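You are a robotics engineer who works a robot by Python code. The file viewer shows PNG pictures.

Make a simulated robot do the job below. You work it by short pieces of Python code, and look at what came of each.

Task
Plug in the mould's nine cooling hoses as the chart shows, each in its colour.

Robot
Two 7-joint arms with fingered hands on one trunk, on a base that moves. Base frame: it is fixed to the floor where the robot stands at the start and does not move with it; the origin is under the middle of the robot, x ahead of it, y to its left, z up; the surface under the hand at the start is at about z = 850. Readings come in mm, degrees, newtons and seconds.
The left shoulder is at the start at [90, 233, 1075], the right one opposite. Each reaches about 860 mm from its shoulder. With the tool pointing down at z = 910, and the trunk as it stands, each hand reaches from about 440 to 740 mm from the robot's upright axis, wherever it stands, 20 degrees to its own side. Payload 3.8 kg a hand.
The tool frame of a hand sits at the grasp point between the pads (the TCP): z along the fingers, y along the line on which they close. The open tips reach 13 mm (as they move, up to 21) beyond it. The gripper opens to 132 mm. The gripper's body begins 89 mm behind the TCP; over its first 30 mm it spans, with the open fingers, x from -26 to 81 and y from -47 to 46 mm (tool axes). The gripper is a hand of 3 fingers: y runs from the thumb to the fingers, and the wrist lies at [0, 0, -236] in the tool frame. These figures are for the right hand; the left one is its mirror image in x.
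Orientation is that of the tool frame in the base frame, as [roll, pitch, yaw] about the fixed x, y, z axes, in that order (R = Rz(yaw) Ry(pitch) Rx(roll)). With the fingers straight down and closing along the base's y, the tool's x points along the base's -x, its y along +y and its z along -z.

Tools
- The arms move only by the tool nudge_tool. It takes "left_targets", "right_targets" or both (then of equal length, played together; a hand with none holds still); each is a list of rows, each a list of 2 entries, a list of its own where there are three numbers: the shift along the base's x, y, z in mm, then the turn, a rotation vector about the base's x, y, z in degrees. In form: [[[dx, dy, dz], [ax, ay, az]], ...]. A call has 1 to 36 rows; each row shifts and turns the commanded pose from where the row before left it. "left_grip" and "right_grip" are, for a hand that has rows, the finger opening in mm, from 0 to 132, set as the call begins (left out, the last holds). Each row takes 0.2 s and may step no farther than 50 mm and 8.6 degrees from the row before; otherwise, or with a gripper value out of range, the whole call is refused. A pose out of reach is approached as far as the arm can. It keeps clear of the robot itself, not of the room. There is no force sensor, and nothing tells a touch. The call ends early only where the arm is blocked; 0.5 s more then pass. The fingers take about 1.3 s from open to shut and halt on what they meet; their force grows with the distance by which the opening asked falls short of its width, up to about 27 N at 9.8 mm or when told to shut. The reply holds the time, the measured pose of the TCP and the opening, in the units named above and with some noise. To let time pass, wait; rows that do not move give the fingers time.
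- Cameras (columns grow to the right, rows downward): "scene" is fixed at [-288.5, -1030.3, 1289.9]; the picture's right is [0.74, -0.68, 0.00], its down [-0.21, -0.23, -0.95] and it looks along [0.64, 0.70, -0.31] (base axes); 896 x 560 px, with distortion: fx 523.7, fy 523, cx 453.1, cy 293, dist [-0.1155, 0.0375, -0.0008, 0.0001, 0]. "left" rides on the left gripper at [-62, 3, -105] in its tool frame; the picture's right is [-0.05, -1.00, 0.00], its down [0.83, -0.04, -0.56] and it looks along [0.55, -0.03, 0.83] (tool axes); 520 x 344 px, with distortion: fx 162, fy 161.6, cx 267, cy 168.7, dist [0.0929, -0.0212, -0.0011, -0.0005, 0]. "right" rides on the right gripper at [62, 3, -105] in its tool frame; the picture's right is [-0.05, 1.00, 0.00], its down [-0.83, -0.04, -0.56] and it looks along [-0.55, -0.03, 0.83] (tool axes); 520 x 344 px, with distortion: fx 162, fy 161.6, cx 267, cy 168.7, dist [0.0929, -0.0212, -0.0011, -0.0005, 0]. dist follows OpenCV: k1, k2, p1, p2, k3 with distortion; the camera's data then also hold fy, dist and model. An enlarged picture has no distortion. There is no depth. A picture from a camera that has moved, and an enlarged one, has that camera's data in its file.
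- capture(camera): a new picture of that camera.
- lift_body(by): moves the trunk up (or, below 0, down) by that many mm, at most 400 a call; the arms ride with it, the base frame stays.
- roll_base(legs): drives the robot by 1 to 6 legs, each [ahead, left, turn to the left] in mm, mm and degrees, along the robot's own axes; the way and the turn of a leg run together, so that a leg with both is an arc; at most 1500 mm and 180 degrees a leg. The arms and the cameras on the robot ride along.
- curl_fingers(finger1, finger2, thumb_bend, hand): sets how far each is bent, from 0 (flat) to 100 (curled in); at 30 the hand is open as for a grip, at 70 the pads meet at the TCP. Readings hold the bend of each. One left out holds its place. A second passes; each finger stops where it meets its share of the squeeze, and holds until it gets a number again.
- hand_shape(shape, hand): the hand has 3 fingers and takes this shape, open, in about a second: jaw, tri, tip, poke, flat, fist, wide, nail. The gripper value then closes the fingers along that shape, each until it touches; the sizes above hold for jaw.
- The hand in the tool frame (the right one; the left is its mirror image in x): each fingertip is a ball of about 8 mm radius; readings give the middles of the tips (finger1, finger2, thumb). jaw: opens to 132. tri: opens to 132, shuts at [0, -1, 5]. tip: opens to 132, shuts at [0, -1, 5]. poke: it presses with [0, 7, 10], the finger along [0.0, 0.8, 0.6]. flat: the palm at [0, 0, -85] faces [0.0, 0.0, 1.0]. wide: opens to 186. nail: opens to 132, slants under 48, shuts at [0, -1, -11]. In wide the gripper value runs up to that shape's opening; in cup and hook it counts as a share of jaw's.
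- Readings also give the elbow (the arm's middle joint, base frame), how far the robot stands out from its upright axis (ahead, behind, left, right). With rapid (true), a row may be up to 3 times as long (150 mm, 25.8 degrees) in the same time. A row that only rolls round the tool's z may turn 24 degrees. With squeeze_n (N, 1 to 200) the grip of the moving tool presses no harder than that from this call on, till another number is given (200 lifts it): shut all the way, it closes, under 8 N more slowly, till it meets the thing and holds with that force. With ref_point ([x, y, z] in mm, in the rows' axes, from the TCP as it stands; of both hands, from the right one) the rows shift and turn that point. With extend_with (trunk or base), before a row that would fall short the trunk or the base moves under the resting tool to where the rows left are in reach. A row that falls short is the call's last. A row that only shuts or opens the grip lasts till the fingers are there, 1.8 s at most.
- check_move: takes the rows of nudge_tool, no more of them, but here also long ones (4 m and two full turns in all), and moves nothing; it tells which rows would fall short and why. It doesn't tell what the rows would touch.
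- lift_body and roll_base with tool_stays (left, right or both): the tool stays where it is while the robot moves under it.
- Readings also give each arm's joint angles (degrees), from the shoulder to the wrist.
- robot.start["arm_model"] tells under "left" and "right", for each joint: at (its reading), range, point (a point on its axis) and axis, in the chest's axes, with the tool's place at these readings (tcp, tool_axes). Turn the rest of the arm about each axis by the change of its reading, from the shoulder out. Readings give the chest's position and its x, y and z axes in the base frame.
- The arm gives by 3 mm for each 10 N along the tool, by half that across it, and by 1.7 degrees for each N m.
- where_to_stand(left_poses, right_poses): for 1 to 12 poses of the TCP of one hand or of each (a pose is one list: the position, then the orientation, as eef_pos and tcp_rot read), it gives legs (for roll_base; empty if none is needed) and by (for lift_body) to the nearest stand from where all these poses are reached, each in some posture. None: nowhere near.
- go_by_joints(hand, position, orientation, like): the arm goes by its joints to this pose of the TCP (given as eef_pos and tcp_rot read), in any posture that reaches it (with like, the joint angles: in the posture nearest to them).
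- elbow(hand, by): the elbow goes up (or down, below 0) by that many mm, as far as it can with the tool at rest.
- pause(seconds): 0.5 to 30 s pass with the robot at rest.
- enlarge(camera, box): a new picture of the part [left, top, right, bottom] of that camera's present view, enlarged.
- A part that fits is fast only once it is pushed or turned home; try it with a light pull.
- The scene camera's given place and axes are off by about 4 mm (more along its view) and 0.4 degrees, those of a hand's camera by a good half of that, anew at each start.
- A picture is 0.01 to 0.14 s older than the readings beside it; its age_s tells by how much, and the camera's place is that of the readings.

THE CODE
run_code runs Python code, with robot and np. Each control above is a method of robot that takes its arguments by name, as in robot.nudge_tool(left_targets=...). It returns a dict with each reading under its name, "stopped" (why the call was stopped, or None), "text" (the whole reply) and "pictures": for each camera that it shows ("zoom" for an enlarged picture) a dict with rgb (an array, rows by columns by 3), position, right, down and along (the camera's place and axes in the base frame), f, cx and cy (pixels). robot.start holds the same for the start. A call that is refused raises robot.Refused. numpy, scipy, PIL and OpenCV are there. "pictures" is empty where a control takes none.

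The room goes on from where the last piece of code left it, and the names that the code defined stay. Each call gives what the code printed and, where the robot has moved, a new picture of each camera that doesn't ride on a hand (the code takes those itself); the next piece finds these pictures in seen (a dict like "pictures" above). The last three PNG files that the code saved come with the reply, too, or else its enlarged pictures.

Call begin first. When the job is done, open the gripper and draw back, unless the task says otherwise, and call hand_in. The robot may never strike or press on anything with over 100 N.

Request:
begin()

```text
The code runs in /workdir/runs/start0.
time_s: 0.0
left_eef_pos: [366.5, -63.1, 987.4]
left_tcp_rot: [-180.0, 0.0, 180.0]
left_opening: 131.8
left_shape: jaw
left_bend: [30.0, 30.0, 30.0]
left_fingertips: [[-12.6, 73.7, 4.1], [11.8, 73.9, 4.9], [-0.2, -74.9, 4.0]]
left_joint angles: [131.8, 33.5, -65.7, 103.3, -71.1, 98.2, 11.8]
left_elbow: [399.3, 231.3, 1172.4]
right_eef_pos: [307.6, -312.8, 1232.0]
right_tcp_rot: [-180.0, 0.0, -180.0]
right_opening: 132.0
right_shape: jaw
right_bend: [30.0, 30.0, 30.0]
right_fingertips: [[11.8, 73.8, 4.5], [-11.9, 73.7, 4.9], [1.0, -74.9, 3.6]]
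right_joint angles: [44.5, 146.4, 18.0, 89.6, -29.6, 115.0, 118.4]
right_elbow: [72.2, -424.1, 1319.2]
trunk travel left (down, up): [-364.0, 117.0]
robot x, y, heading: [3.9, -1.0, -0.1]
stands out: [466.0, 280.0, 308.0, 503.0]
chest position: [44.1, 0.5, 1062.9]
chest axes: [[0.8843, 0.0, -0.467], [0.0, 1.0, 0.0], [0.467, 0.0, 0.8843]]
at 0 s; pictures: scene
```

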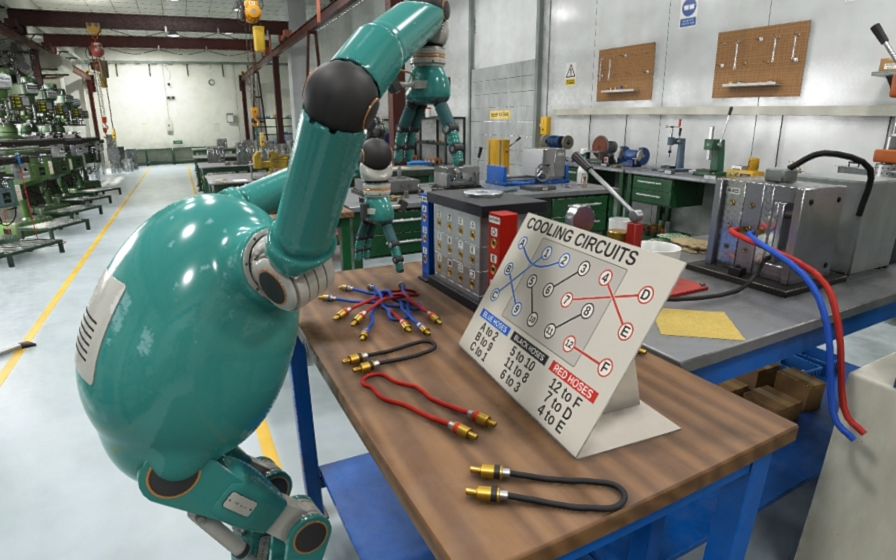

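```python
from PIL import Image
import cv2, os
print(robot.start.keys())
print(robot.start['arm_model'])
def save(p,name):
    Image.fromarray(p['rgb']).save(name)
r=robot.enlarge(camera='scene',box=[450,200,700,470]); save(r['pictures']['zoom'],'a.png'); print(r['text'])
r=robot.enlarge(camera='scene',box=[400,170,550,320]); save(r['pictures']['zoom'],'b.png')
r=robot.enlarge(camera='scene',box=[300,260,520,450]); save(r['pictures']['zoom'],'c.png')
print({k:(v if k!='rgb' else v.shape) for k,v in r['pictures']['zoom'].items()})
```

```text
dict_keys(['stopped', 'text', 'time_s', 'left_eef_pos', 'left_tcp_rot', 'left_opening', 'left_shape', 'left_bend', 'left_fingertips', 'left_joint angles', 'left_elbow', 'right_eef_pos', 'right_tcp_rot', 'right_opening', 'right_shape', 'right_bend', 'right_fingertips', 'right_joint angles', 'right_elbow', 'trunk travel left (down, up)', 'robot x, y, heading', 'stands out', 'chest position', 'chest axes', 'pictures', 'arm_model'])
{'left': {'at': [131.77, 33.46, -65.73, 103.33, -71.09, 98.21, 11.83], 'range': [[-66.0, 170.0], [-23.0, 147.0], [-147.0, 147.0], [2.0, 144.0], [-164.0, 164.0], [-115.0, 115.0], [-172.0, 172.0]], 'point': [[20.0, 173.9, 0.0], [35.2, 232.9, 32.5], [104.5, 240.5, 99.6], [263.6, 229.4, 261.9], [260.2, 132.7, 286.2], [210.4, -63.3, 292.6], [236.1, -63.3, 244.0]], 'axis': [[0.0, -0.9553, -0.2955], [-0.6661, -0.2204, 0.7126], [-0.716, -0.0787, -0.6937], [0.6931, -0.1986, -0.6929], [0.2461, 0.9688, -0.0315], [0.8656, -0.205, 0.457], [-0.4669, 0.0, 0.8843]], 'slides': [False, False, False, False, False, False, False], 'tcp': [320.8, -63.3, 83.6], 'tool_axes': [[-0.8843, -0.0001, -0.4669], [-0.0001, 1.0, 0.0], [0.4669, 0.0, -0.8843]]}, 'right': {'at': [44.51, 146.45, 18.03, 89.63, -29.57, 115.03, 118.38], 'range': [[-66.0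, 170.0], [-23.0, 147.0], [-147.0, 147.0], [2.0, 144.0], [-164.0, 164.0], [-115.0, 115.0], [-172.0, 172.0]], 'point': [[20.0, -173.9, 0.0], [34.3, -241.2, 5.6], [-8.6, -299.8, 69.4], [-93.6, -423.8, 240.3], [-58.5, -400.8, 330.8], [44.1, -313.7, 481.8], [69.8, -313.7, 433.2]], 'axis': [[0.0, -0.9553, 0.2955], [-0.7132, -0.2072, -0.6697], [-0.4436, -0.6064, 0.66], [-0.7369, 0.6659, 0.1165], [0.5072, 0.4307, 0.7465], [-0.4204, 0.8798, -0.222], [0.4671, 0.0001, -0.8842]], 'slides': [False, False, False, False, False, False, False], 'tcp': [154.5, -313.6, 272.9], 'tool_axes': [[-0.8842, -0.0001, -0.4671], [-0.0001, 1.0, 0.0], [0.4671, 0.0001, -0.8842]]}}
2.01 times; it has an f, cx and cy of its own
{'position': array([ -288.5, -1030.3,  1289.9]), 'right': array([ 0.7361, -0.6769,  0.    ]), 'down': array([-0.2073, -0.2254, -0.952 ]), 'along': array([ 0.6444,  0.7007, -0.3062]), 'f': 1520.6, 'cx': 576.5, 'cy': 96.8, 'age_s': 0.096, 'rgb': (563, 896, 3)}
at 0 s; pictures: a.png, b.png, c.png
```

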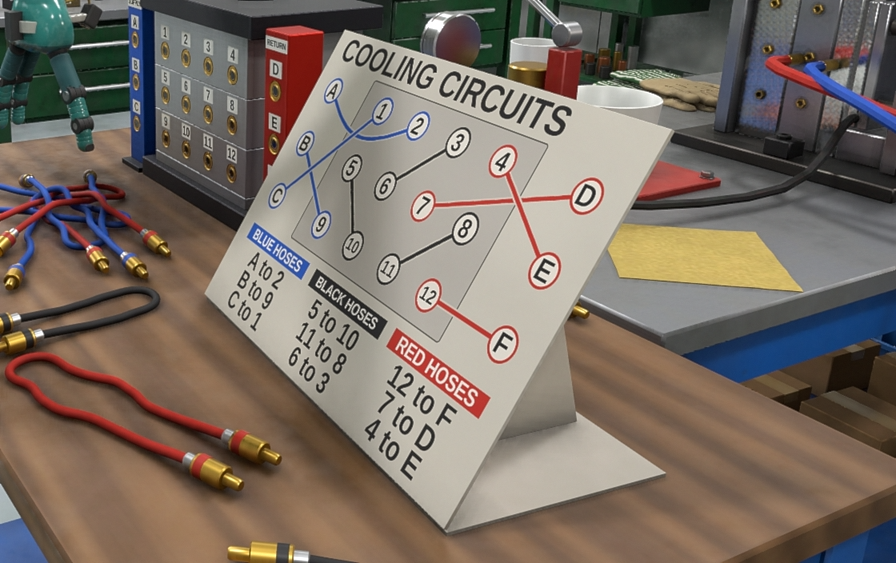

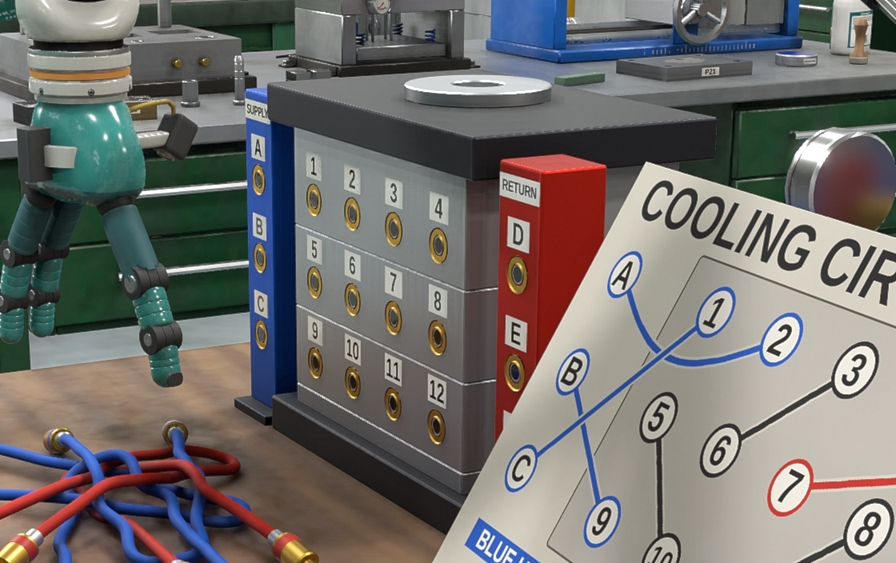

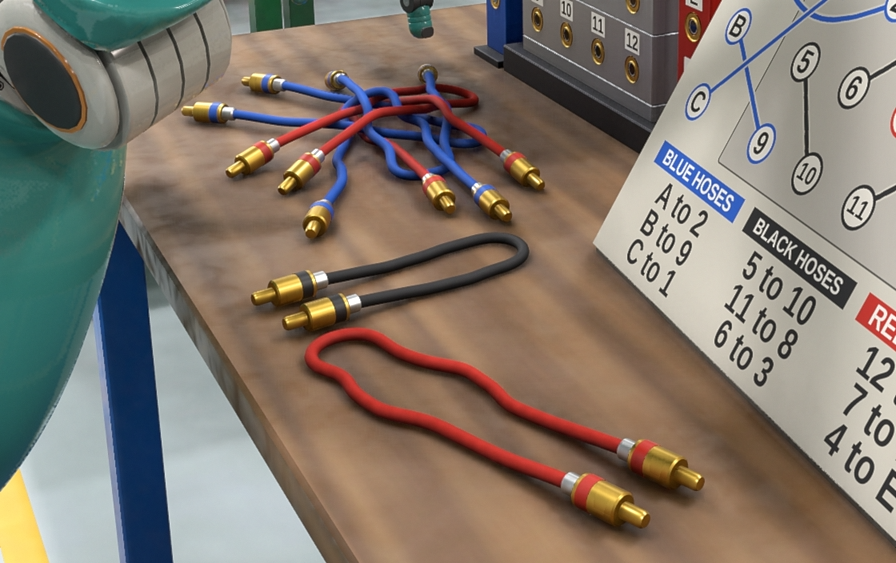

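```python
r=robot.capture(camera='left'); L=r['pictures']['left']; 
r=robot.capture(camera='right'); R=r['pictures']['right']
print({k:(v if k!='rgb' else v.shape) for k,v in L.items()})
Image.fromarray(L['rgb']).resize((1040,688),Image.LANCZOS).save('a.png')
Image.fromarray(R['rgb']).resize((1040,688),Image.LANCZOS).save('b.png')
r=robot.enlarge(camera='scene',box=[440,300,800,540]); save(r['pictures']['zoom'],'c.png')
```

```text
{'position': array([ 428.9,  -58.9, 1092.8]), 'right': array([ 0.0521, -0.9986,  0.    ]), 'down': array([-0.8301, -0.0433,  0.5559]), 'along': array([-0.5551, -0.029 , -0.8313]), 'f': 162.0, 'cx': 267.0, 'cy': 168.7, 'fy': 161.6, 'dist': array([ 0.0929, -0.0212, -0.0011, -0.0005,  0.    ]), 'model': 'radial', 'age_s': 0.027, 'rgb': (344, 520, 3)}
at 0 s; pictures: a.png, b.png, c.png
```

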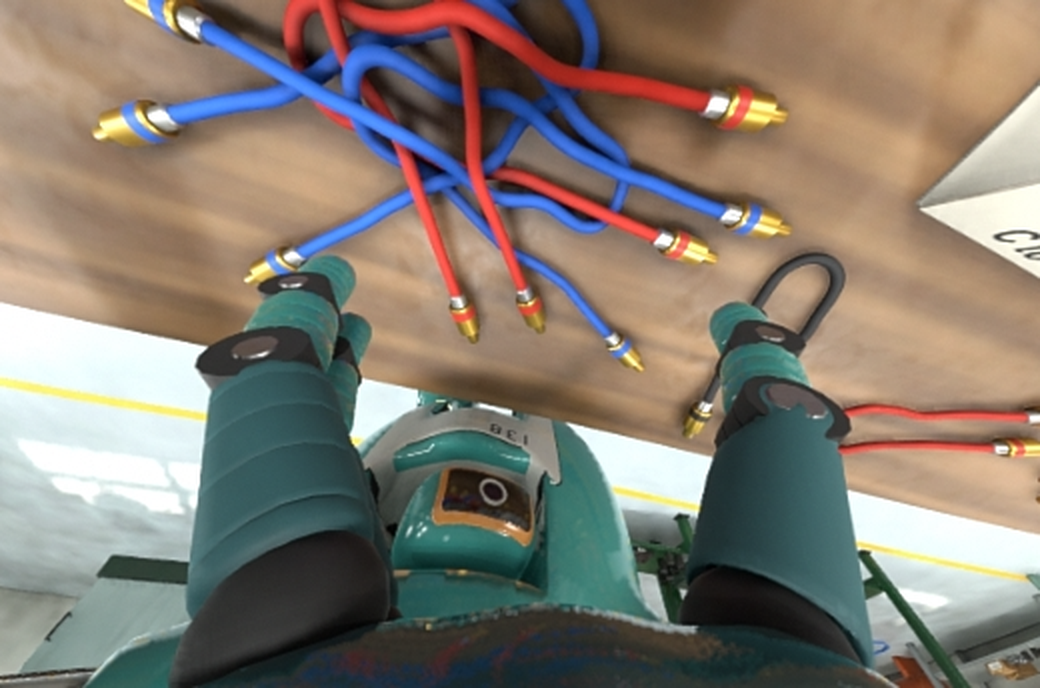

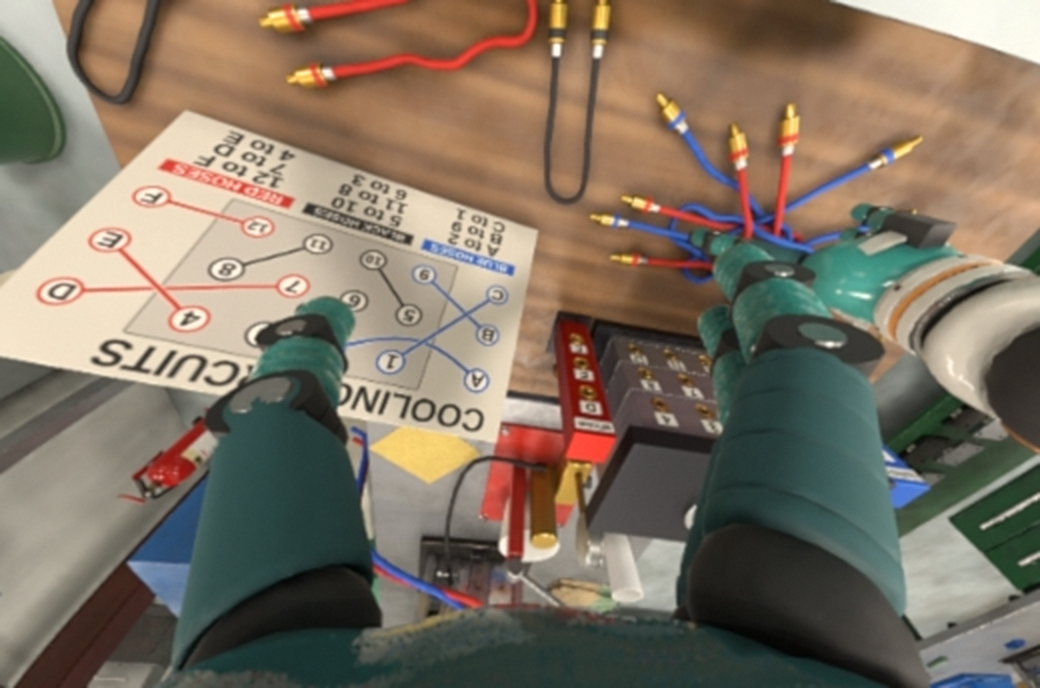

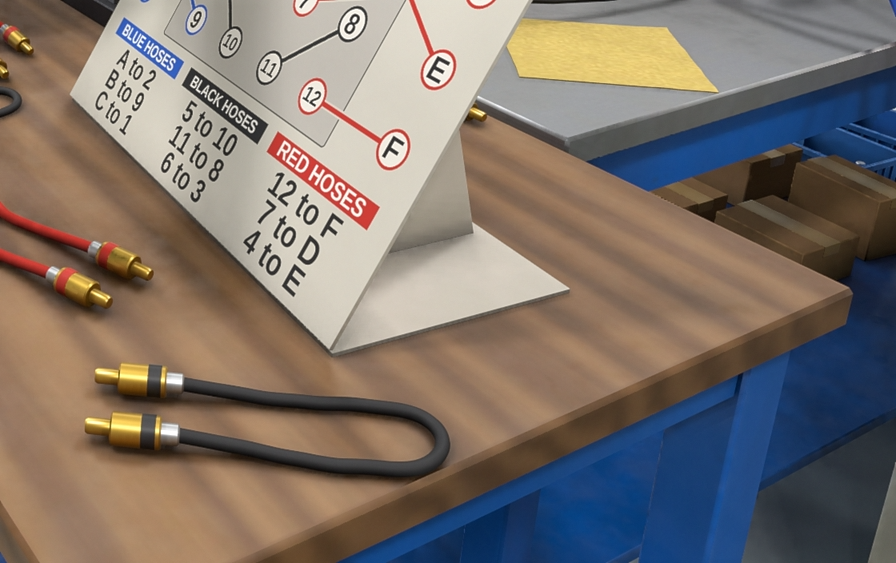

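```python
from scipy.spatial.transform import Rotation as Rot
from PIL import ImageDraw
import time, pickle
np.set_printoptions(precision=1,suppress=True,linewidth=160)
def Kof(p):
    return np.array([[p['f'],0,p['cx']],[0,p.get('fy',p['f']),p['cy']],[0,0,1.]])
def Dof(p):
    return np.array(p.get('dist',np.zeros(5)),float)
def Rof(p):
    M=np.array([p['right'],p['down'],p['along']],float)
    U,_,Vt=np.linalg.svd(M); return U@Vt
def proj(p,X):
    X=np.asarray(X,float); sh=X.shape[:-1]; X=X.reshape(-1,3)
    c=(X-p['position'])@Rof(p).T
    z=np.where(c[:,2]>1e-6,c[:,2],np.nan)
    x=c[:,0]/z;y=c[:,1]/z; k1,k2,p1,p2,k3=Dof(p); r2=x*x+y*y
    if k2!=0: r2=np.where(r2>(4.0 if k2<0 else 1.6),np.nan,r2)
    g=1+k1*r2+k2*r2**2+k3*r2**3
    xd=x*g+2*p1*x*y+p2*(r2+2*x*x); yd=y*g+p1*(r2+2*y*y)+2*p2*x*y
    K=Kof(p)
    return np.stack([K[0,0]*xd+K[0,2],K[1,1]*yd+K[1,2]],-1).reshape(sh+(2,))
def ray(p,uv):
    uv=np.asarray(uv,float).reshape(-1,1,2)
    n=cv2.undistortPointsIter(uv,Kof(p),Dof(p),None,None,(cv2.TERM_CRITERIA_COUNT|cv2.TERM_CRITERIA_EPS,100,1e-9)).reshape(-1,2)
    d=np.c_[n,np.ones(len(n))]@Rof(p)
    d/=np.linalg.norm(d,axis=1)[:,None]
    return d[0] if len(d)==1 else d
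def onz(p,uv,z):
    d=np.atleast_2d(ray(p,uv)); t=(z-p['position'][2])/d[:,2]
    X=p['position']+d*t[:,None]
    return X[0] if len(X)==1 else X
def onplane(p,uv,P0,n):
    d=np.atleast_2d(ray(p,uv)); t=((np.asarray(P0)-p['position'])@n)/(d@n)
    X=p['position']+d*t[:,None]
    return X[0] if len(X)==1 else X
def tri(obs):
    A=np.zeros((3,3));b=np.zeros(3)
    for p,uv in obs:
        d=ray(p,uv);M=np.eye(3)-np.outer(d,d);A+=M;b+=M@p['position']
    X=np.linalg.solve(A,b)
    res=[np.linalg.norm(np.cross(X-p['position'],ray(p,uv))) for p,uv in obs]
    return X,np.array(res)
def warp(p,X):
    uv=proj(p,X); uv=np.nan_to_num(uv,nan=-10).astype(np.float32)
    return cv2.remap(p['rgb'],uv[...,0],uv[...,1],cv2.INTER_CUBIC)
def topview(p,x0,x1,y0,y1,z,s=2.0,grid=50):
    # picture: up = +x, left = +y
    H=int((x1-x0)*s);W=int((y1-y0)*s)
    xs=x1-np.arange(H)/s; ys=y1-np.arange(W)/s
    X=np.stack([np.repeat(xs[:,None],W,1),np.repeat(ys[None],H,0),np.full((H,W),z)],-1)
    im=Image.fromarray(warp(p,X)); d=ImageDraw.Draw(im,'RGBA')
    if grid:
        for x in range(int(np.ceil(x0/grid)*grid),int(x1)+1,grid):
            d.line([(0,(x1-x)*s),(W,(x1-x)*s)],fill=(255,255,255,70)); d.text((2,(x1-x)*s),str(x),fill=(255,255,0))
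        for y in range(int(np.ceil(y0/grid)*grid),int(y1)+1,grid):
            d.line([((y1-y)*s,0),((y1-y)*s,H)],fill=(255,255,255,70)); d.text(((y1-y)*s+2,2),str(y),fill=(255,255,0))
    return im
S0=robot.start['pictures']['scene']
topview(R,0,900,-900,300,860,1.0).save('a.png')
topview(S0,0,900,-900,300,860,1.0).save('b.png')
topview(L,0,900,-900,300,860,1.0).save('c.png')
```

```text
at 0 s; pictures: a.png, b.png, c.png
```

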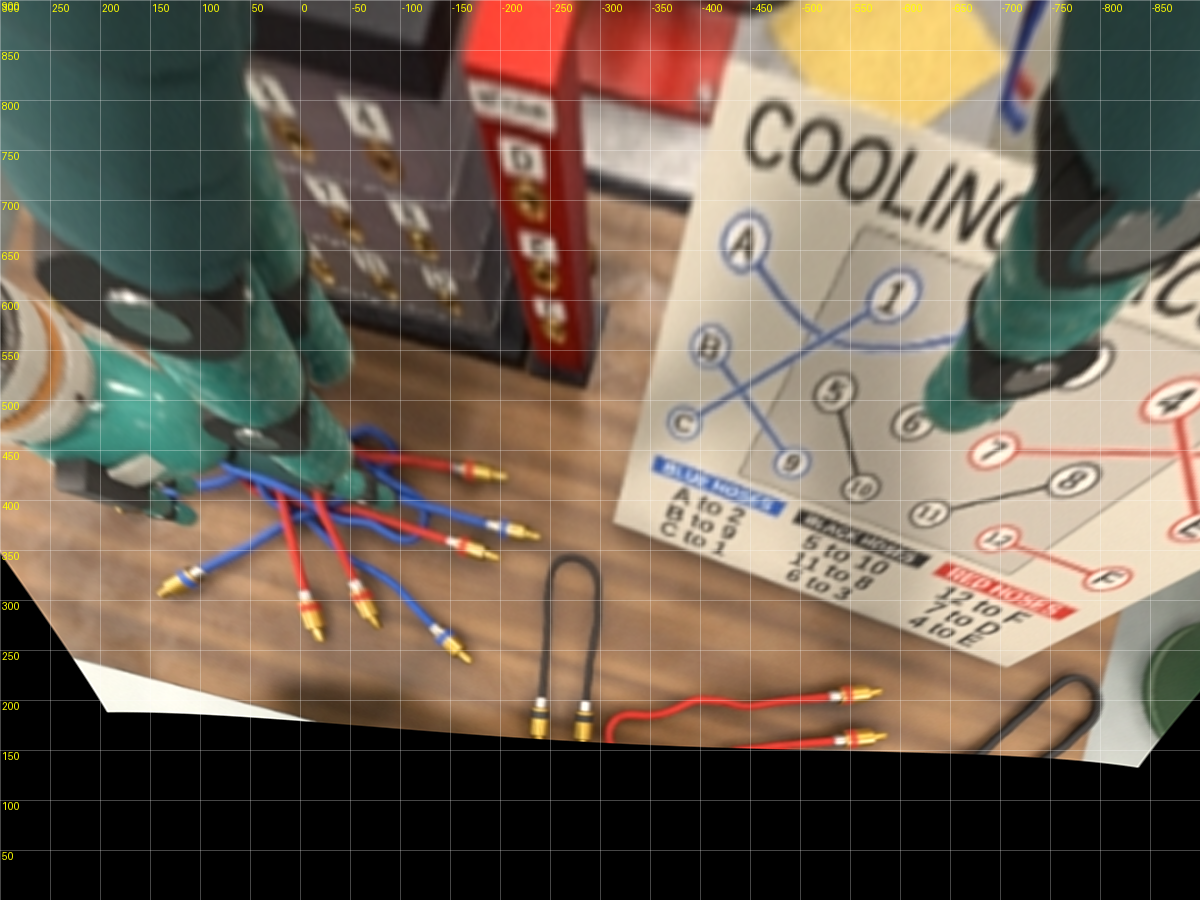

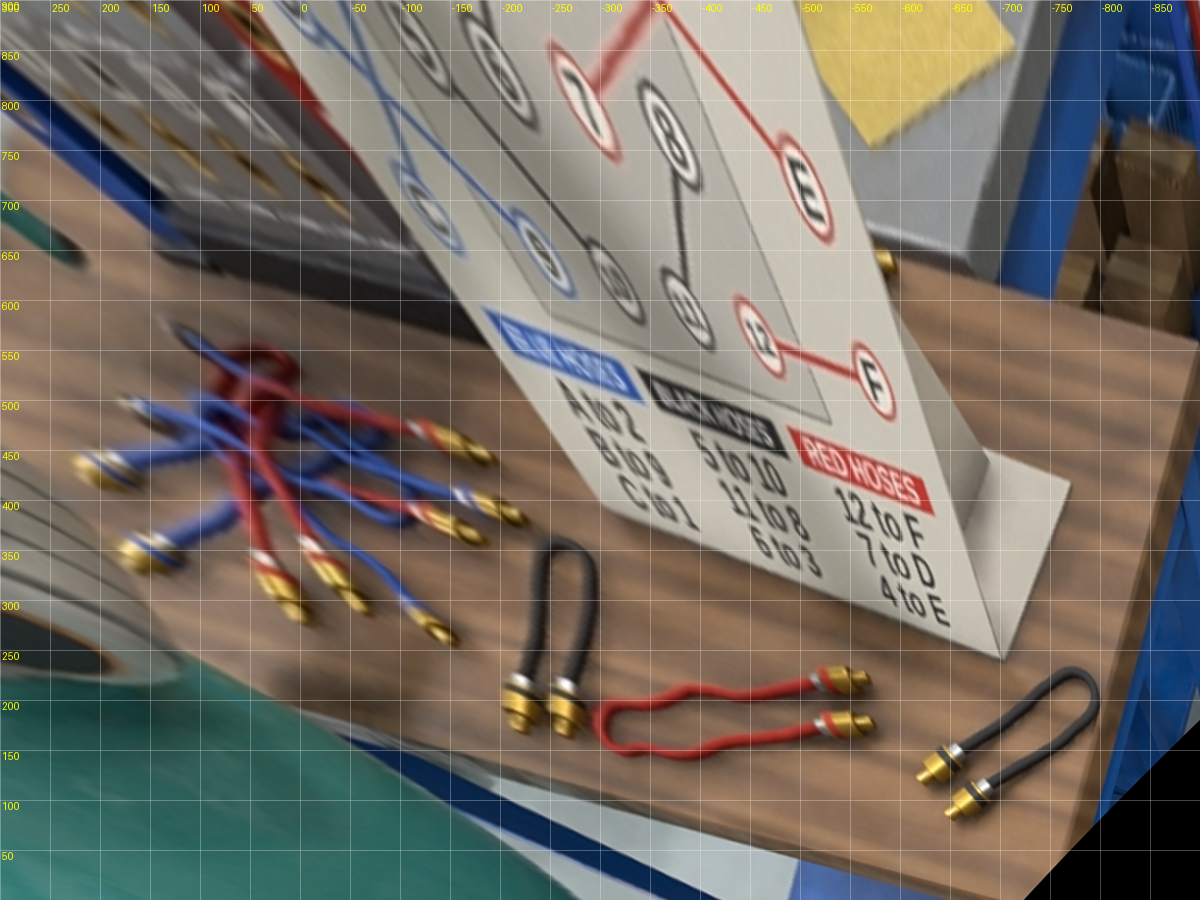

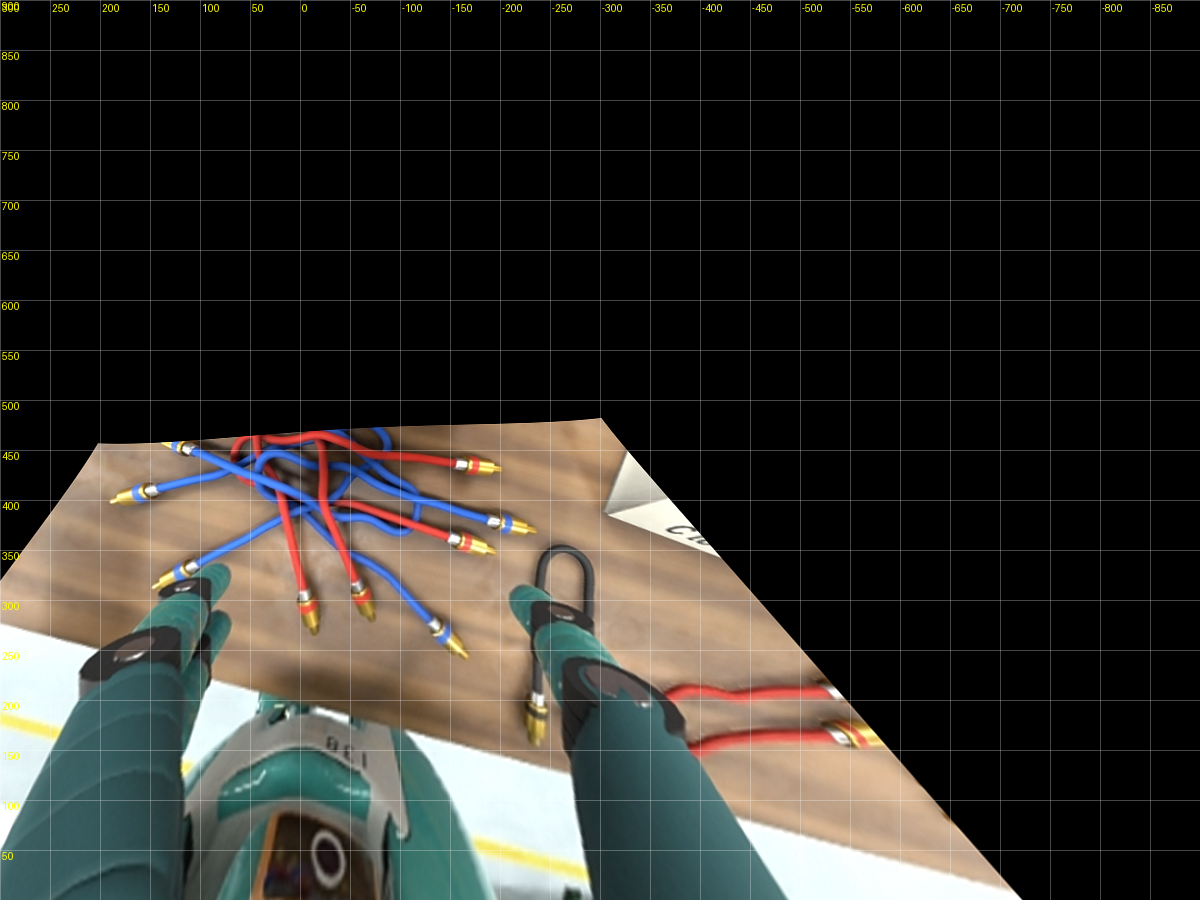

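```python
import datetime; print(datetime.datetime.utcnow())
last=dict(robot.start)
def upd(r):
    global last
    for k,v in r.items():
        if k!='pictures': last[k]=v
    if r.get('stopped'): print('STOPPED:',r['stopped'])
    return r
def Rm(rpy): return Rot.from_euler('xyz',rpy,degrees=True).as_matrix()
def rpy(M): return Rot.from_matrix(M).as_euler('xyz',degrees=True)
def pose(h): return np.array(last[h+'_eef_pos'],float),Rm(last[h+'_tcp_rot'])
def cap(c):
    r=upd(robot.capture(camera=c)); p=r['pictures'][c]; p['rd']={k:v for k,v in r.items() if k not in('pictures','text')}; return p
def zoom(c,box):
    r=upd(robot.enlarge(camera=c,box=[int(round(b)) for b in box])); p=r['pictures']['zoom']; p['rd']={k:v for k,v in r.items() if k not in('pictures','text')}; return p
r=robot.capture(camera='right'); print(r.keys(), r['text'])
ims=[]
for sh in ['jaw','tri','tip','nail']:
    r=upd(robot.hand_shape(shape=sh,hand='right'))
    for g in [60,20]:
        r=upd(robot.nudge_tool(right_targets=[[[0,0,0],[0,0,0]]],right_grip=g))
        print(sh,g,r['right_opening'],r['right_bend'],r['right_fingertips'],r['time_s'],list(r['pictures'].keys()))
    z=zoom('scene',[370,40,490,180]); ims.append(z['rgb'])
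print(r['text'])
Image.fromarray(np.hstack([im[:,200:700] for im in ims])).save('a.png')
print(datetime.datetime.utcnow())
```

```text
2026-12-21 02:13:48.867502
dict_keys(['stopped', 'text', 'taken', 'pictures']) taken
jaw 60 59.6 [52.0, 52.0, 52.0] [[11.3, 37.4, 4.8], [-11.4, 37.1, 5.5], [-0.3, -39.6, 3.7]] 3.0 []
jaw 20 18.4 [66.0, 66.0, 65.0] [[11.3, 15.0, 3.6], [-12.0, 15.3, 4.1], [0.2, -15.1, 3.1]] 4.5 []
tri 60 57.0 [53.0, 53.0, 53.0] [[12.2, 37.1, 5.2], [-12.5, 36.9, 4.7], [0.6, -36.7, 4.2]] 7.5 []
tri 20 18.8 [66.0, 66.0, 65.0] [[12.1, 14.8, 4.6], [-12.1, 14.9, 3.1], [0.3, -14.6, 3.1]] 9.1 []
tip 60 58.8 [52.0, 52.0, 52.0] [[12.5, 37.4, 4.9], [-12.1, 38.2, 5.0], [-0.6, -39.4, 3.8]] 12.3 []
tip 20 20.6 [64.0, 64.0, 64.0] [[11.5, 17.3, 4.4], [-12.1, 17.6, 4.2], [-0.2, -18.3, 3.7]] 13.8 []
nail 60 60.2 [56.0, 56.0, 45.0] [[12.3, 34.3, -3.9], [-12.1, 33.8, -3.5], [-0.5, -34.1, -1.9]] 16.8 []
nail 20 19.3 [70.0, 70.0, 53.0] [[12.7, 18.6, -11.3], [-12.3, 17.9, -11.0], [-0.4, -19.2, -12.0]] 18.6 []
time_s: 18.6
left_eef_pos: [366.5, -63.1, 987.4]
left_tcp_rot: [-180.0, 0.0, 180.0]
left_opening: 131.8
left_shape: jaw
left_bend: [30.0, 30.0, 30.0]
left_fingertips: [[-12.6, 73.7, 4.1], [11.8, 73.9, 4.9], [-0.2, -74.9, 4.0]]
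left_joint angles: [131.8, 33.5, -65.7, 103.3, -71.1, 98.2, 11.8]
left_elbow: [399.3, 231.3, 1172.4]
right_eef_pos: [307.6, -312.8, 1232.0]
right_tcp_rot: [-180.0, 0.0, -180.0]
right_opening: 19.3
right_shape: nail
right_bend: [70.0, 70.0, 53.0]
right_fingertips: [[12.7, 18.6, -11.3], [-12.3, 17.9, -11.0], [-0.4, -19.2, -12.0]]
right_joint angles: [44.5, 146.4, 18.0, 89.6, -29.6, 115.0, 118.4]
right_elbow: [72.2, -424.1, 1319.2]
right joints allow a turn about the tool's z of: [50.0, -290.0]
trunk travel left (down, up): [-364.0, 117.0]
robot x, y, heading: [3.9, -1.0, -0.1]
stands out: [466.0, 280.0, 308.0, 503.0]
chest position: [44.1, 0.5, 1062.9]
chest axes: [[0.8843, 0.0, -0.467], [0.0, 1.0, 0.0], [0.467, 0.0, 0.8843]]
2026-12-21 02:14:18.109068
at 19 s; pictures: scene, a.png
```

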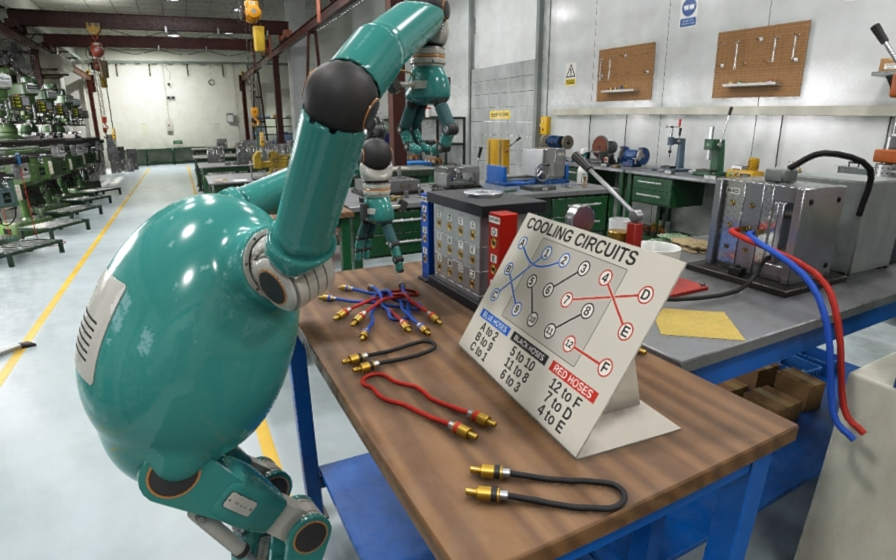

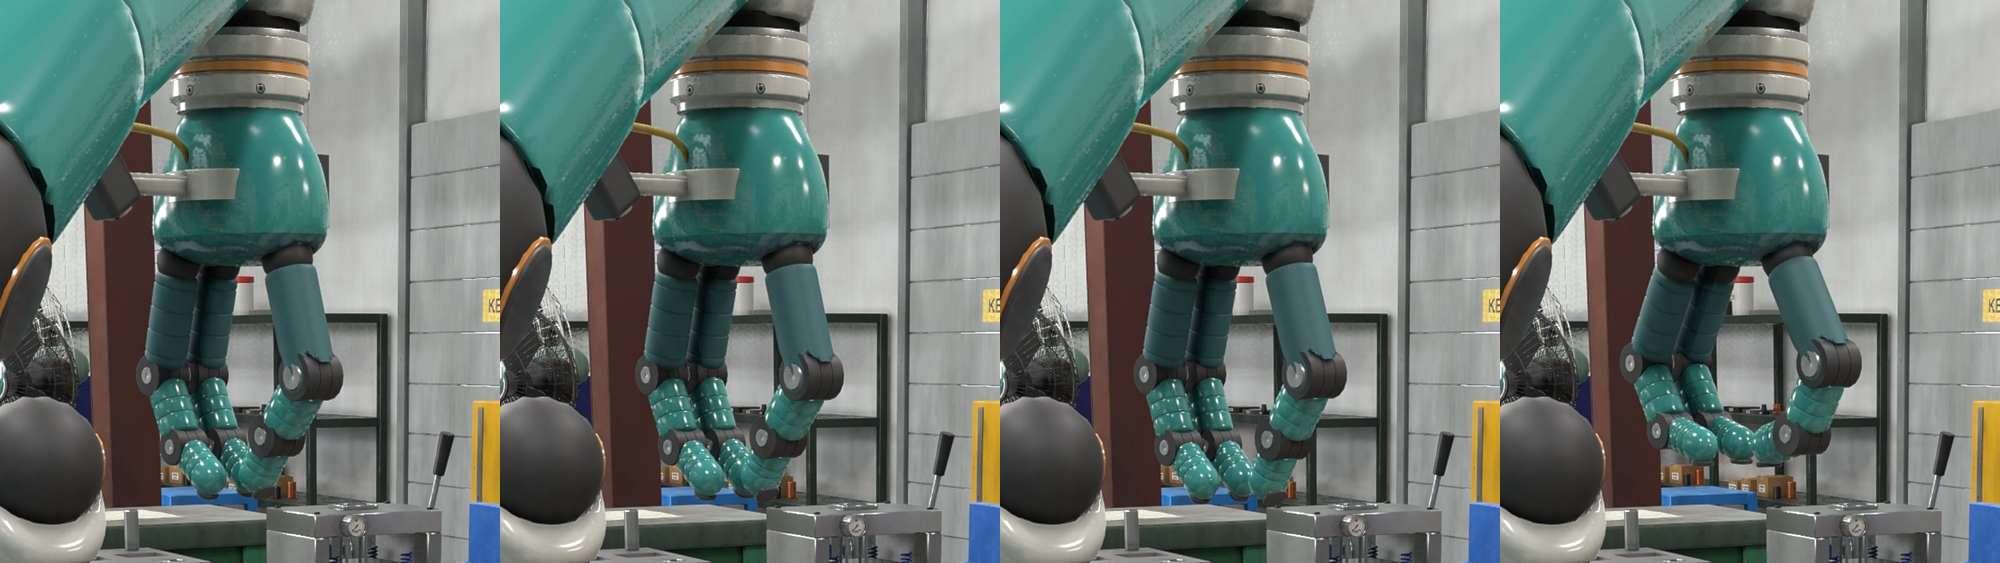

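```python
cmd={h:pose(h) for h in('left','right')}
def rows_between(p0,R0,p1,R1,step=45.,astep=8.):
    d=np.asarray(p1,float)-p0; rv=Rot.from_matrix(R1@R0.T).as_rotvec(degrees=True)
    n=int(max(1,np.ceil(np.linalg.norm(d)/step-1e-9),np.ceil(np.linalg.norm(rv)/astep-1e-9)))
    return [[(d/n).tolist(),(rv/n).tolist()] for _ in range(n)]
def path_rows(p0,R0,wps,step=45.,astep=8.):
    rows=[]
    for p1,R1 in wps:
        p1=p0 if p1 is None else np.asarray(p1,float); R1=R0 if R1 is None else R1
        rows+=rows_between(p0,R0,p1,R1,step,astep); p0,R0=p1,R1
    return rows,p0,R0
def err(h):
    p,Rr=pose(h); return p-cmd[h][0],Rot.from_matrix(Rr@cmd[h][1].T).as_rotvec(degrees=True)
def sync(h): cmd[h]=pose(h)
def go(h,wps,step=45.,astep=8.,grip=None,quiet=False,**kw):
    rows,p1,R1=path_rows(*cmd[h],wps,step,astep)
    ok=True
    for i in range(0,len(rows),36):
        a={h+'_targets':rows[i:i+36]}; a.update(kw)
        if grip is not None: a[h+'_grip']=grip
        r=upd(robot.nudge_tool(**a))
        extra=[l for l in r['text'].split('\n') if not l.startswith(('time_s','left_','right_','trunk travel','robot x','stands out','chest ','left joints allow','right joints allow'))]
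        if extra: print('NOTE',extra)
        if r.get('stopped'): ok=False;break
    cmd[h]=(p1,R1)
    e,ea=err(h)
    if not ok or np.linalg.norm(e)>15 or np.linalg.norm(ea)>6:
        print('!! off',h,e,ea); sync(h); ok=False
    if not quiet: print(h,pose(h)[0],np.array(last[h+'_tcp_rot']),'e',e,ea,'open',last[h+'_opening'],'q',last[h+'_joint angles'])
    return ok
def mv(h,p=None,R=None,**kw): return go(h,[(p,R)],**kw)
def rel(h,d,**kw): return mv(h,cmd[h][0]+np.asarray(d,float),None,**kw)
def chk(h,wps):
    p0,R0=cmd[h]; rows=[]
    for p1,R1 in wps:
        p1=p0 if p1 is None else np.asarray(p1,float); R1=R0 if R1 is None else R1
        rows.append([(p1-p0).tolist(),Rot.from_matrix(R1@R0.T).as_rotvec(degrees=True).tolist()]); p0,R0=p1,R1
    r=robot.check_move(**{h+'_targets':rows}); return r['text']
def grip(h,g,**kw):
    a={h+'_targets':[[[0,0,0],[0,0,0]]],h+'_grip':g}; a.update(kw); r=upd(robot.nudge_tool(**a))
    print(h,'open',r[h+'_opening'],r[h+'_fingertips'])
def Rz(a): return Rot.from_euler('z',a,degrees=True).as_matrix()
def Ry(a): return Rot.from_euler('y',a,degrees=True).as_matrix()
def Rx(a): return Rot.from_euler('x',a,degrees=True).as_matrix()
RD=Rm([180,0,180])
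upd(robot.hand_shape(shape='jaw',hand='right'))
print(chk('left',[([366,-63,1150],None),([350,250,1200],None)]))
print(chk('right',[([330,-60,1130],Rz(-14)@Ry(-20)@RD)]))
```

```text
left hand would fall short: row 2 (row 2: joint 1, 6 at its end (1 is at the shoulder); short by 29.0 mm and 0.0 degrees; another posture of the arm reaches the last pose; with extend_with the robot looks for a place from which the rows are in reach)
left fingertips at the last pose, as now bent (base frame): [[362.0, 324.0, 1195.0], [338.0, 324.0, 1195.0], [350.0, 175.0, 1196.0]]
right hand would fall short: row 1 (row 1: the arm would meet the other arm; short by 119.0 mm and 11.0 degrees; another posture of the arm reaches the last pose; with extend_with the robot looks for a place from which the rows are in reach)
right fingertips at the last pose, as now bent (base frame): [[338.0, 9.0, 1121.0], [360.0, 4.0, 1129.0], [314.0, -132.0, 1126.0]]
at 20 s; pictures: scene
```

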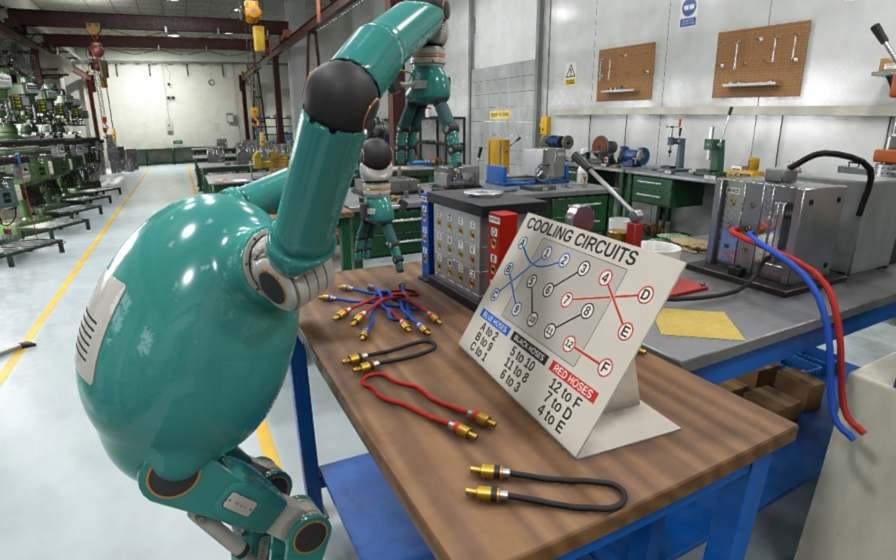

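```python
from scipy.optimize import least_squares
AM=robot.start['arm_model']
def chest(rd=None):
    rd=rd or last
    C=np.array(rd['chest axes'],float).T; U,_,Vt=np.linalg.svd(C)
    return np.array(rd['chest position'],float),U@Vt
def fk(h,q,ch=None,pts=False):
    m=AM[h]; c,C=ch or chest()
    Rr=np.eye(3); t=np.zeros(3); P=[]
    for i in range(7):
        a=np.array(m['axis'][i]);a/=np.linalg.norm(a); p=np.array(m['point'][i])
        P.append(c+C@(Rr@p+t))
        Ri=Rot.from_rotvec(a*np.radians(q[i]-m['at'][i])).as_matrix()
        t=t+Rr@(p-Ri@p); Rr=Rr@Ri
    X=c+C@(Rr@np.array(m['tcp'])+t); M=C@Rr@np.array(m['tool_axes']).T
    return (X,M,np.array(P)) if pts else (X,M)
for h in('left','right'):
    X,M,P=fk(h,last[h+'_joint angles'],pts=True); print(X,rpy(M),last[h+'_eef_pos']);print(P)
def ik(h,p,Rr,q0,ch=None,margin=3,w=0.02):
    rg=np.array(AM[h]['range']); lo=rg[:,0]+margin; hi=rg[:,1]-margin
    q0=np.clip(np.array(q0,float),lo+1e-3,hi-1e-3)
    def f(q):
        X,M=fk(h,q,ch); return np.r_[X-p,4*Rot.from_matrix(M@Rr.T).as_rotvec(degrees=True),w*(q-q0)]
    s=least_squares(f,q0,bounds=(lo,hi),max_nfev=60)
    return s.x,np.linalg.norm(s.fun[:6])
mv('left',[400,-30,1060],Rz(-14)@Ry(-25)@RD)
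L1=cap('left'); Image.fromarray(L1['rgb']).resize((1040,688),Image.LANCZOS).save('a.png')
```

```text
[367.1 -62.9 987.5] [-179.9    0.  -180. ] [366.5, -63.1, 987.4]
[[  61.8  174.4 1053.6]
 [  90.4  233.4 1075.2]
 [ 183.   241.1 1102.2]
 [ 399.4  230.1 1171.6]
 [ 407.8  133.4 1194.8]
 [ 366.9  -62.6 1223.9]
 [ 367.   -62.7 1168.9]]
[ 308.5 -313.4 1232. ] [179.9   0.  179.9] [307.6, -312.8, 1232.0]
[[  61.8 -173.4 1053.6]
 [  77.  -240.7 1051.8]
 [  68.9 -299.4 1128.2]
 [  73.7 -423.5 1318.9]
 [ 147.  -400.6 1382.6]
 [ 308.3 -313.7 1468.2]
 [ 308.4 -313.7 1413.3]]
left [ 399.8  -29.7 1059.6] [179.9  25.2 165.9] e [-0.2  0.3 -0.4] [ 0.  -0.2 -0.1] open 131.8 q [138.2, 43.5, -61.1, 117.0, -83.8, 99.7, 1.8]
at 21 s; pictures: scene, a.png
```

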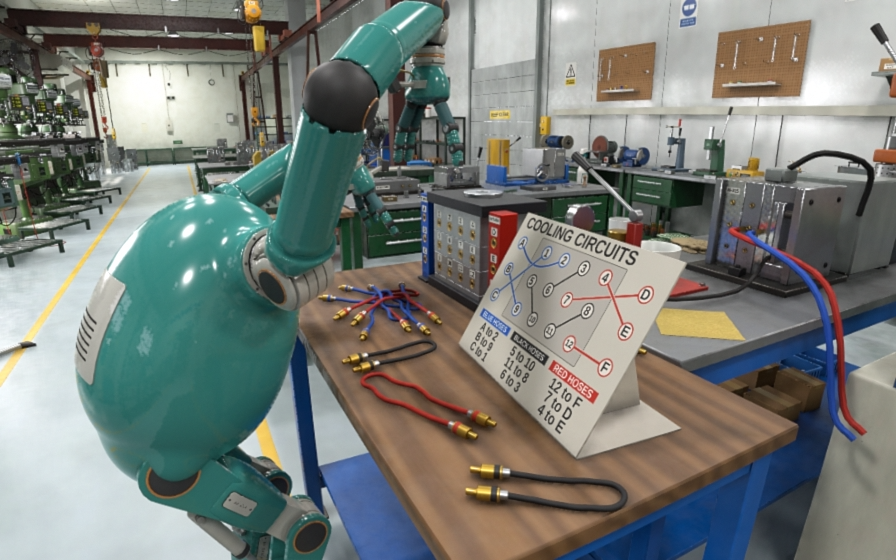

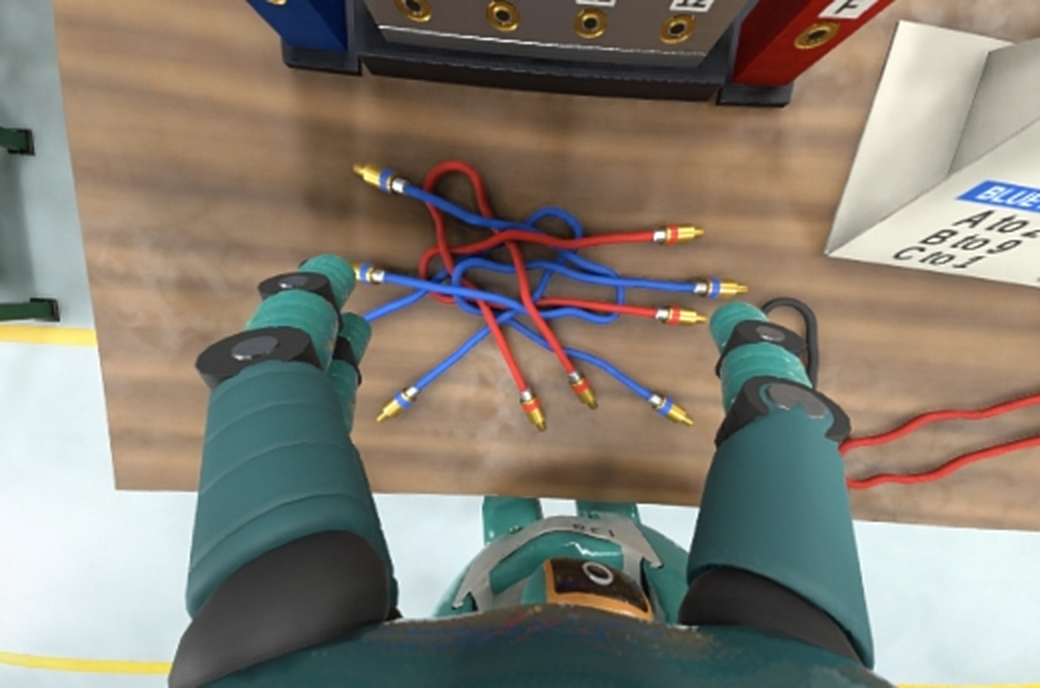

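```python
t=time.time()
Z1=zoom('left',[150,60,390,230]); print(Z1['rgb'].shape,Z1['f'],time.time()-t)
save(Z1,'a.png')
print(chk('left',[([470,-20,1000],Rz(-14)@Ry(-90)@RD)]))
print(chk('left',[([480,-20,1000],Rz(-14)@Ry(-70)@RD)]))
```

```text
(347, 520, 3) 338.8 1.2965924739837646
left hand would fall short: row 1 (row 1: joint 4, 6 at its end (1 is at the shoulder); short by 27.0 mm and 19.0 degrees; another posture of the arm reaches the last pose; with extend_with the robot looks for a place from which the rows are in reach)
left fingertips at the last pose, as now bent (base frame): [[493.0, 50.0, 1012.0], [493.0, 50.0, 988.0], [456.0, -94.0, 1000.0]]
every row is in reach
left fingertips at the last pose, as now bent (base frame): [[506.0, 50.0, 1010.0], [498.0, 52.0, 987.0], [465.0, -94.0, 999.0]]
at 21 s; pictures: scene, a.png
```

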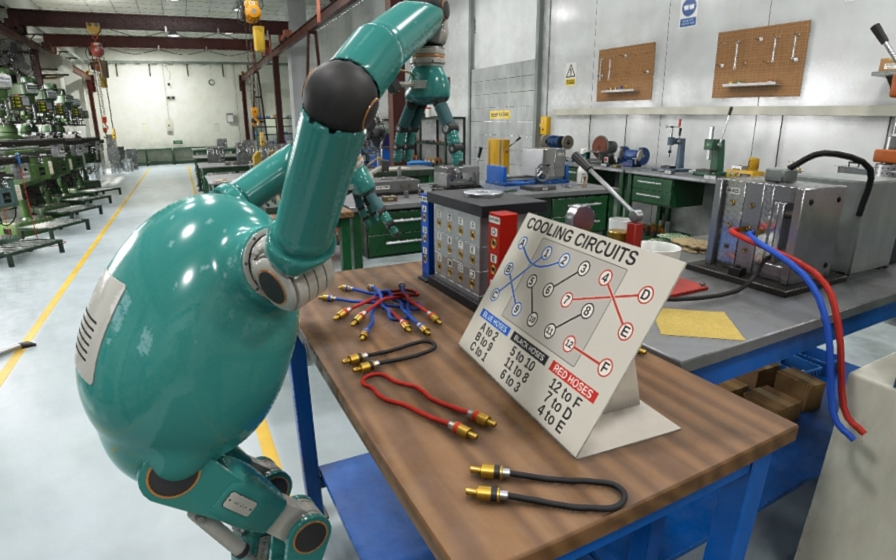

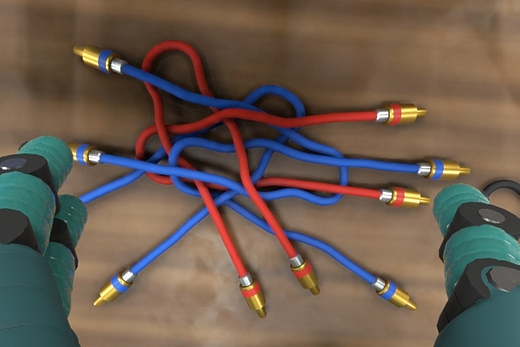

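```python
def mosaic(c,box,nx,ny):
    l,t,r_,b=box; w=(r_-l)/nx; hh=(b-t)/ny; zs=[]
    W0,H0=(896,560) if c=='scene' else (520,344)
    for j in range(ny):
        for i in range(nx):
            zs.append(zoom(c,[max(0,l+i*w-2),max(0,t+j*hh-2),min(W0,l+(i+1)*w+2),min(H0,t+(j+1)*hh+2)]))
    f=np.median([z['f'] for z in zs])
    xs=[];ys=[]
    for z in zs:
        H,W=z['rgb'].shape[:2]; xs+=[-z['cx']/z['f'],(W-z['cx'])/z['f']]; ys+=[-z['cy']/z['f'],(H-z['cy'])/z['f']]
    cx=-min(xs)*f; cy=-min(ys)*f; W=int((max(xs)-min(xs))*f); H=int((max(ys)-min(ys))*f)
    acc=np.zeros((H,W,3),np.float32); ww=np.zeros((H,W),np.float32)
    for z in zs:
        s=f/z['f']; M=np.array([[s,0,cx-s*z['cx']],[0,s,cy-s*z['cy']]])
        h_,w_=z['rgb'].shape[:2]
        wt=np.minimum.outer(np.minimum(np.arange(h_),np.arange(h_)[::-1]),np.minimum(np.arange(w_),np.arange(w_)[::-1])).astype(np.float32)**2
        a=cv2.warpAffine(z['rgb'],M,(W,H),flags=cv2.INTER_CUBIC,borderMode=cv2.BORDER_REPLICATE).astype(np.float32); m=cv2.warpAffine(wt,M,(W,H))
        acc+=a*m[...,None]; ww+=m
    out=dict(rgb=(acc/np.maximum(ww,1e-6)[...,None]).clip(0,255).astype(np.uint8),f=f,cx=cx,cy=cy,rd=zs[0]['rd'])
    for k in('position','right','down','along'): out[k]=np.mean([z[k] for z in zs],0)
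    out['spread']=np.std([z['position'] for z in zs],0)
    return out
M1=mosaic('left',[165,70,385,220],2,2); print(M1['spread']); save(M1,'a.png')
mv('left',[490,-20,1000],Rz(-14)@Ry(-70)@RD)
L2=cap('left'); Image.fromarray(L2['rgb']).resize((1040,688),Image.LANCZOS).save('b.png')
```

```text
[0. 0. 0.]
left [ 490.3  -19.9 1000.3] [-179.8   70.1  166.3] e [0.3 0.1 0.3] [-0.1 -0.1  0.1] open 131.8 q [127.4, 44.8, -86.2, 139.4, -151.0, 100.2, 20.1]
at 22 s; pictures: scene, a.png, b.png
```

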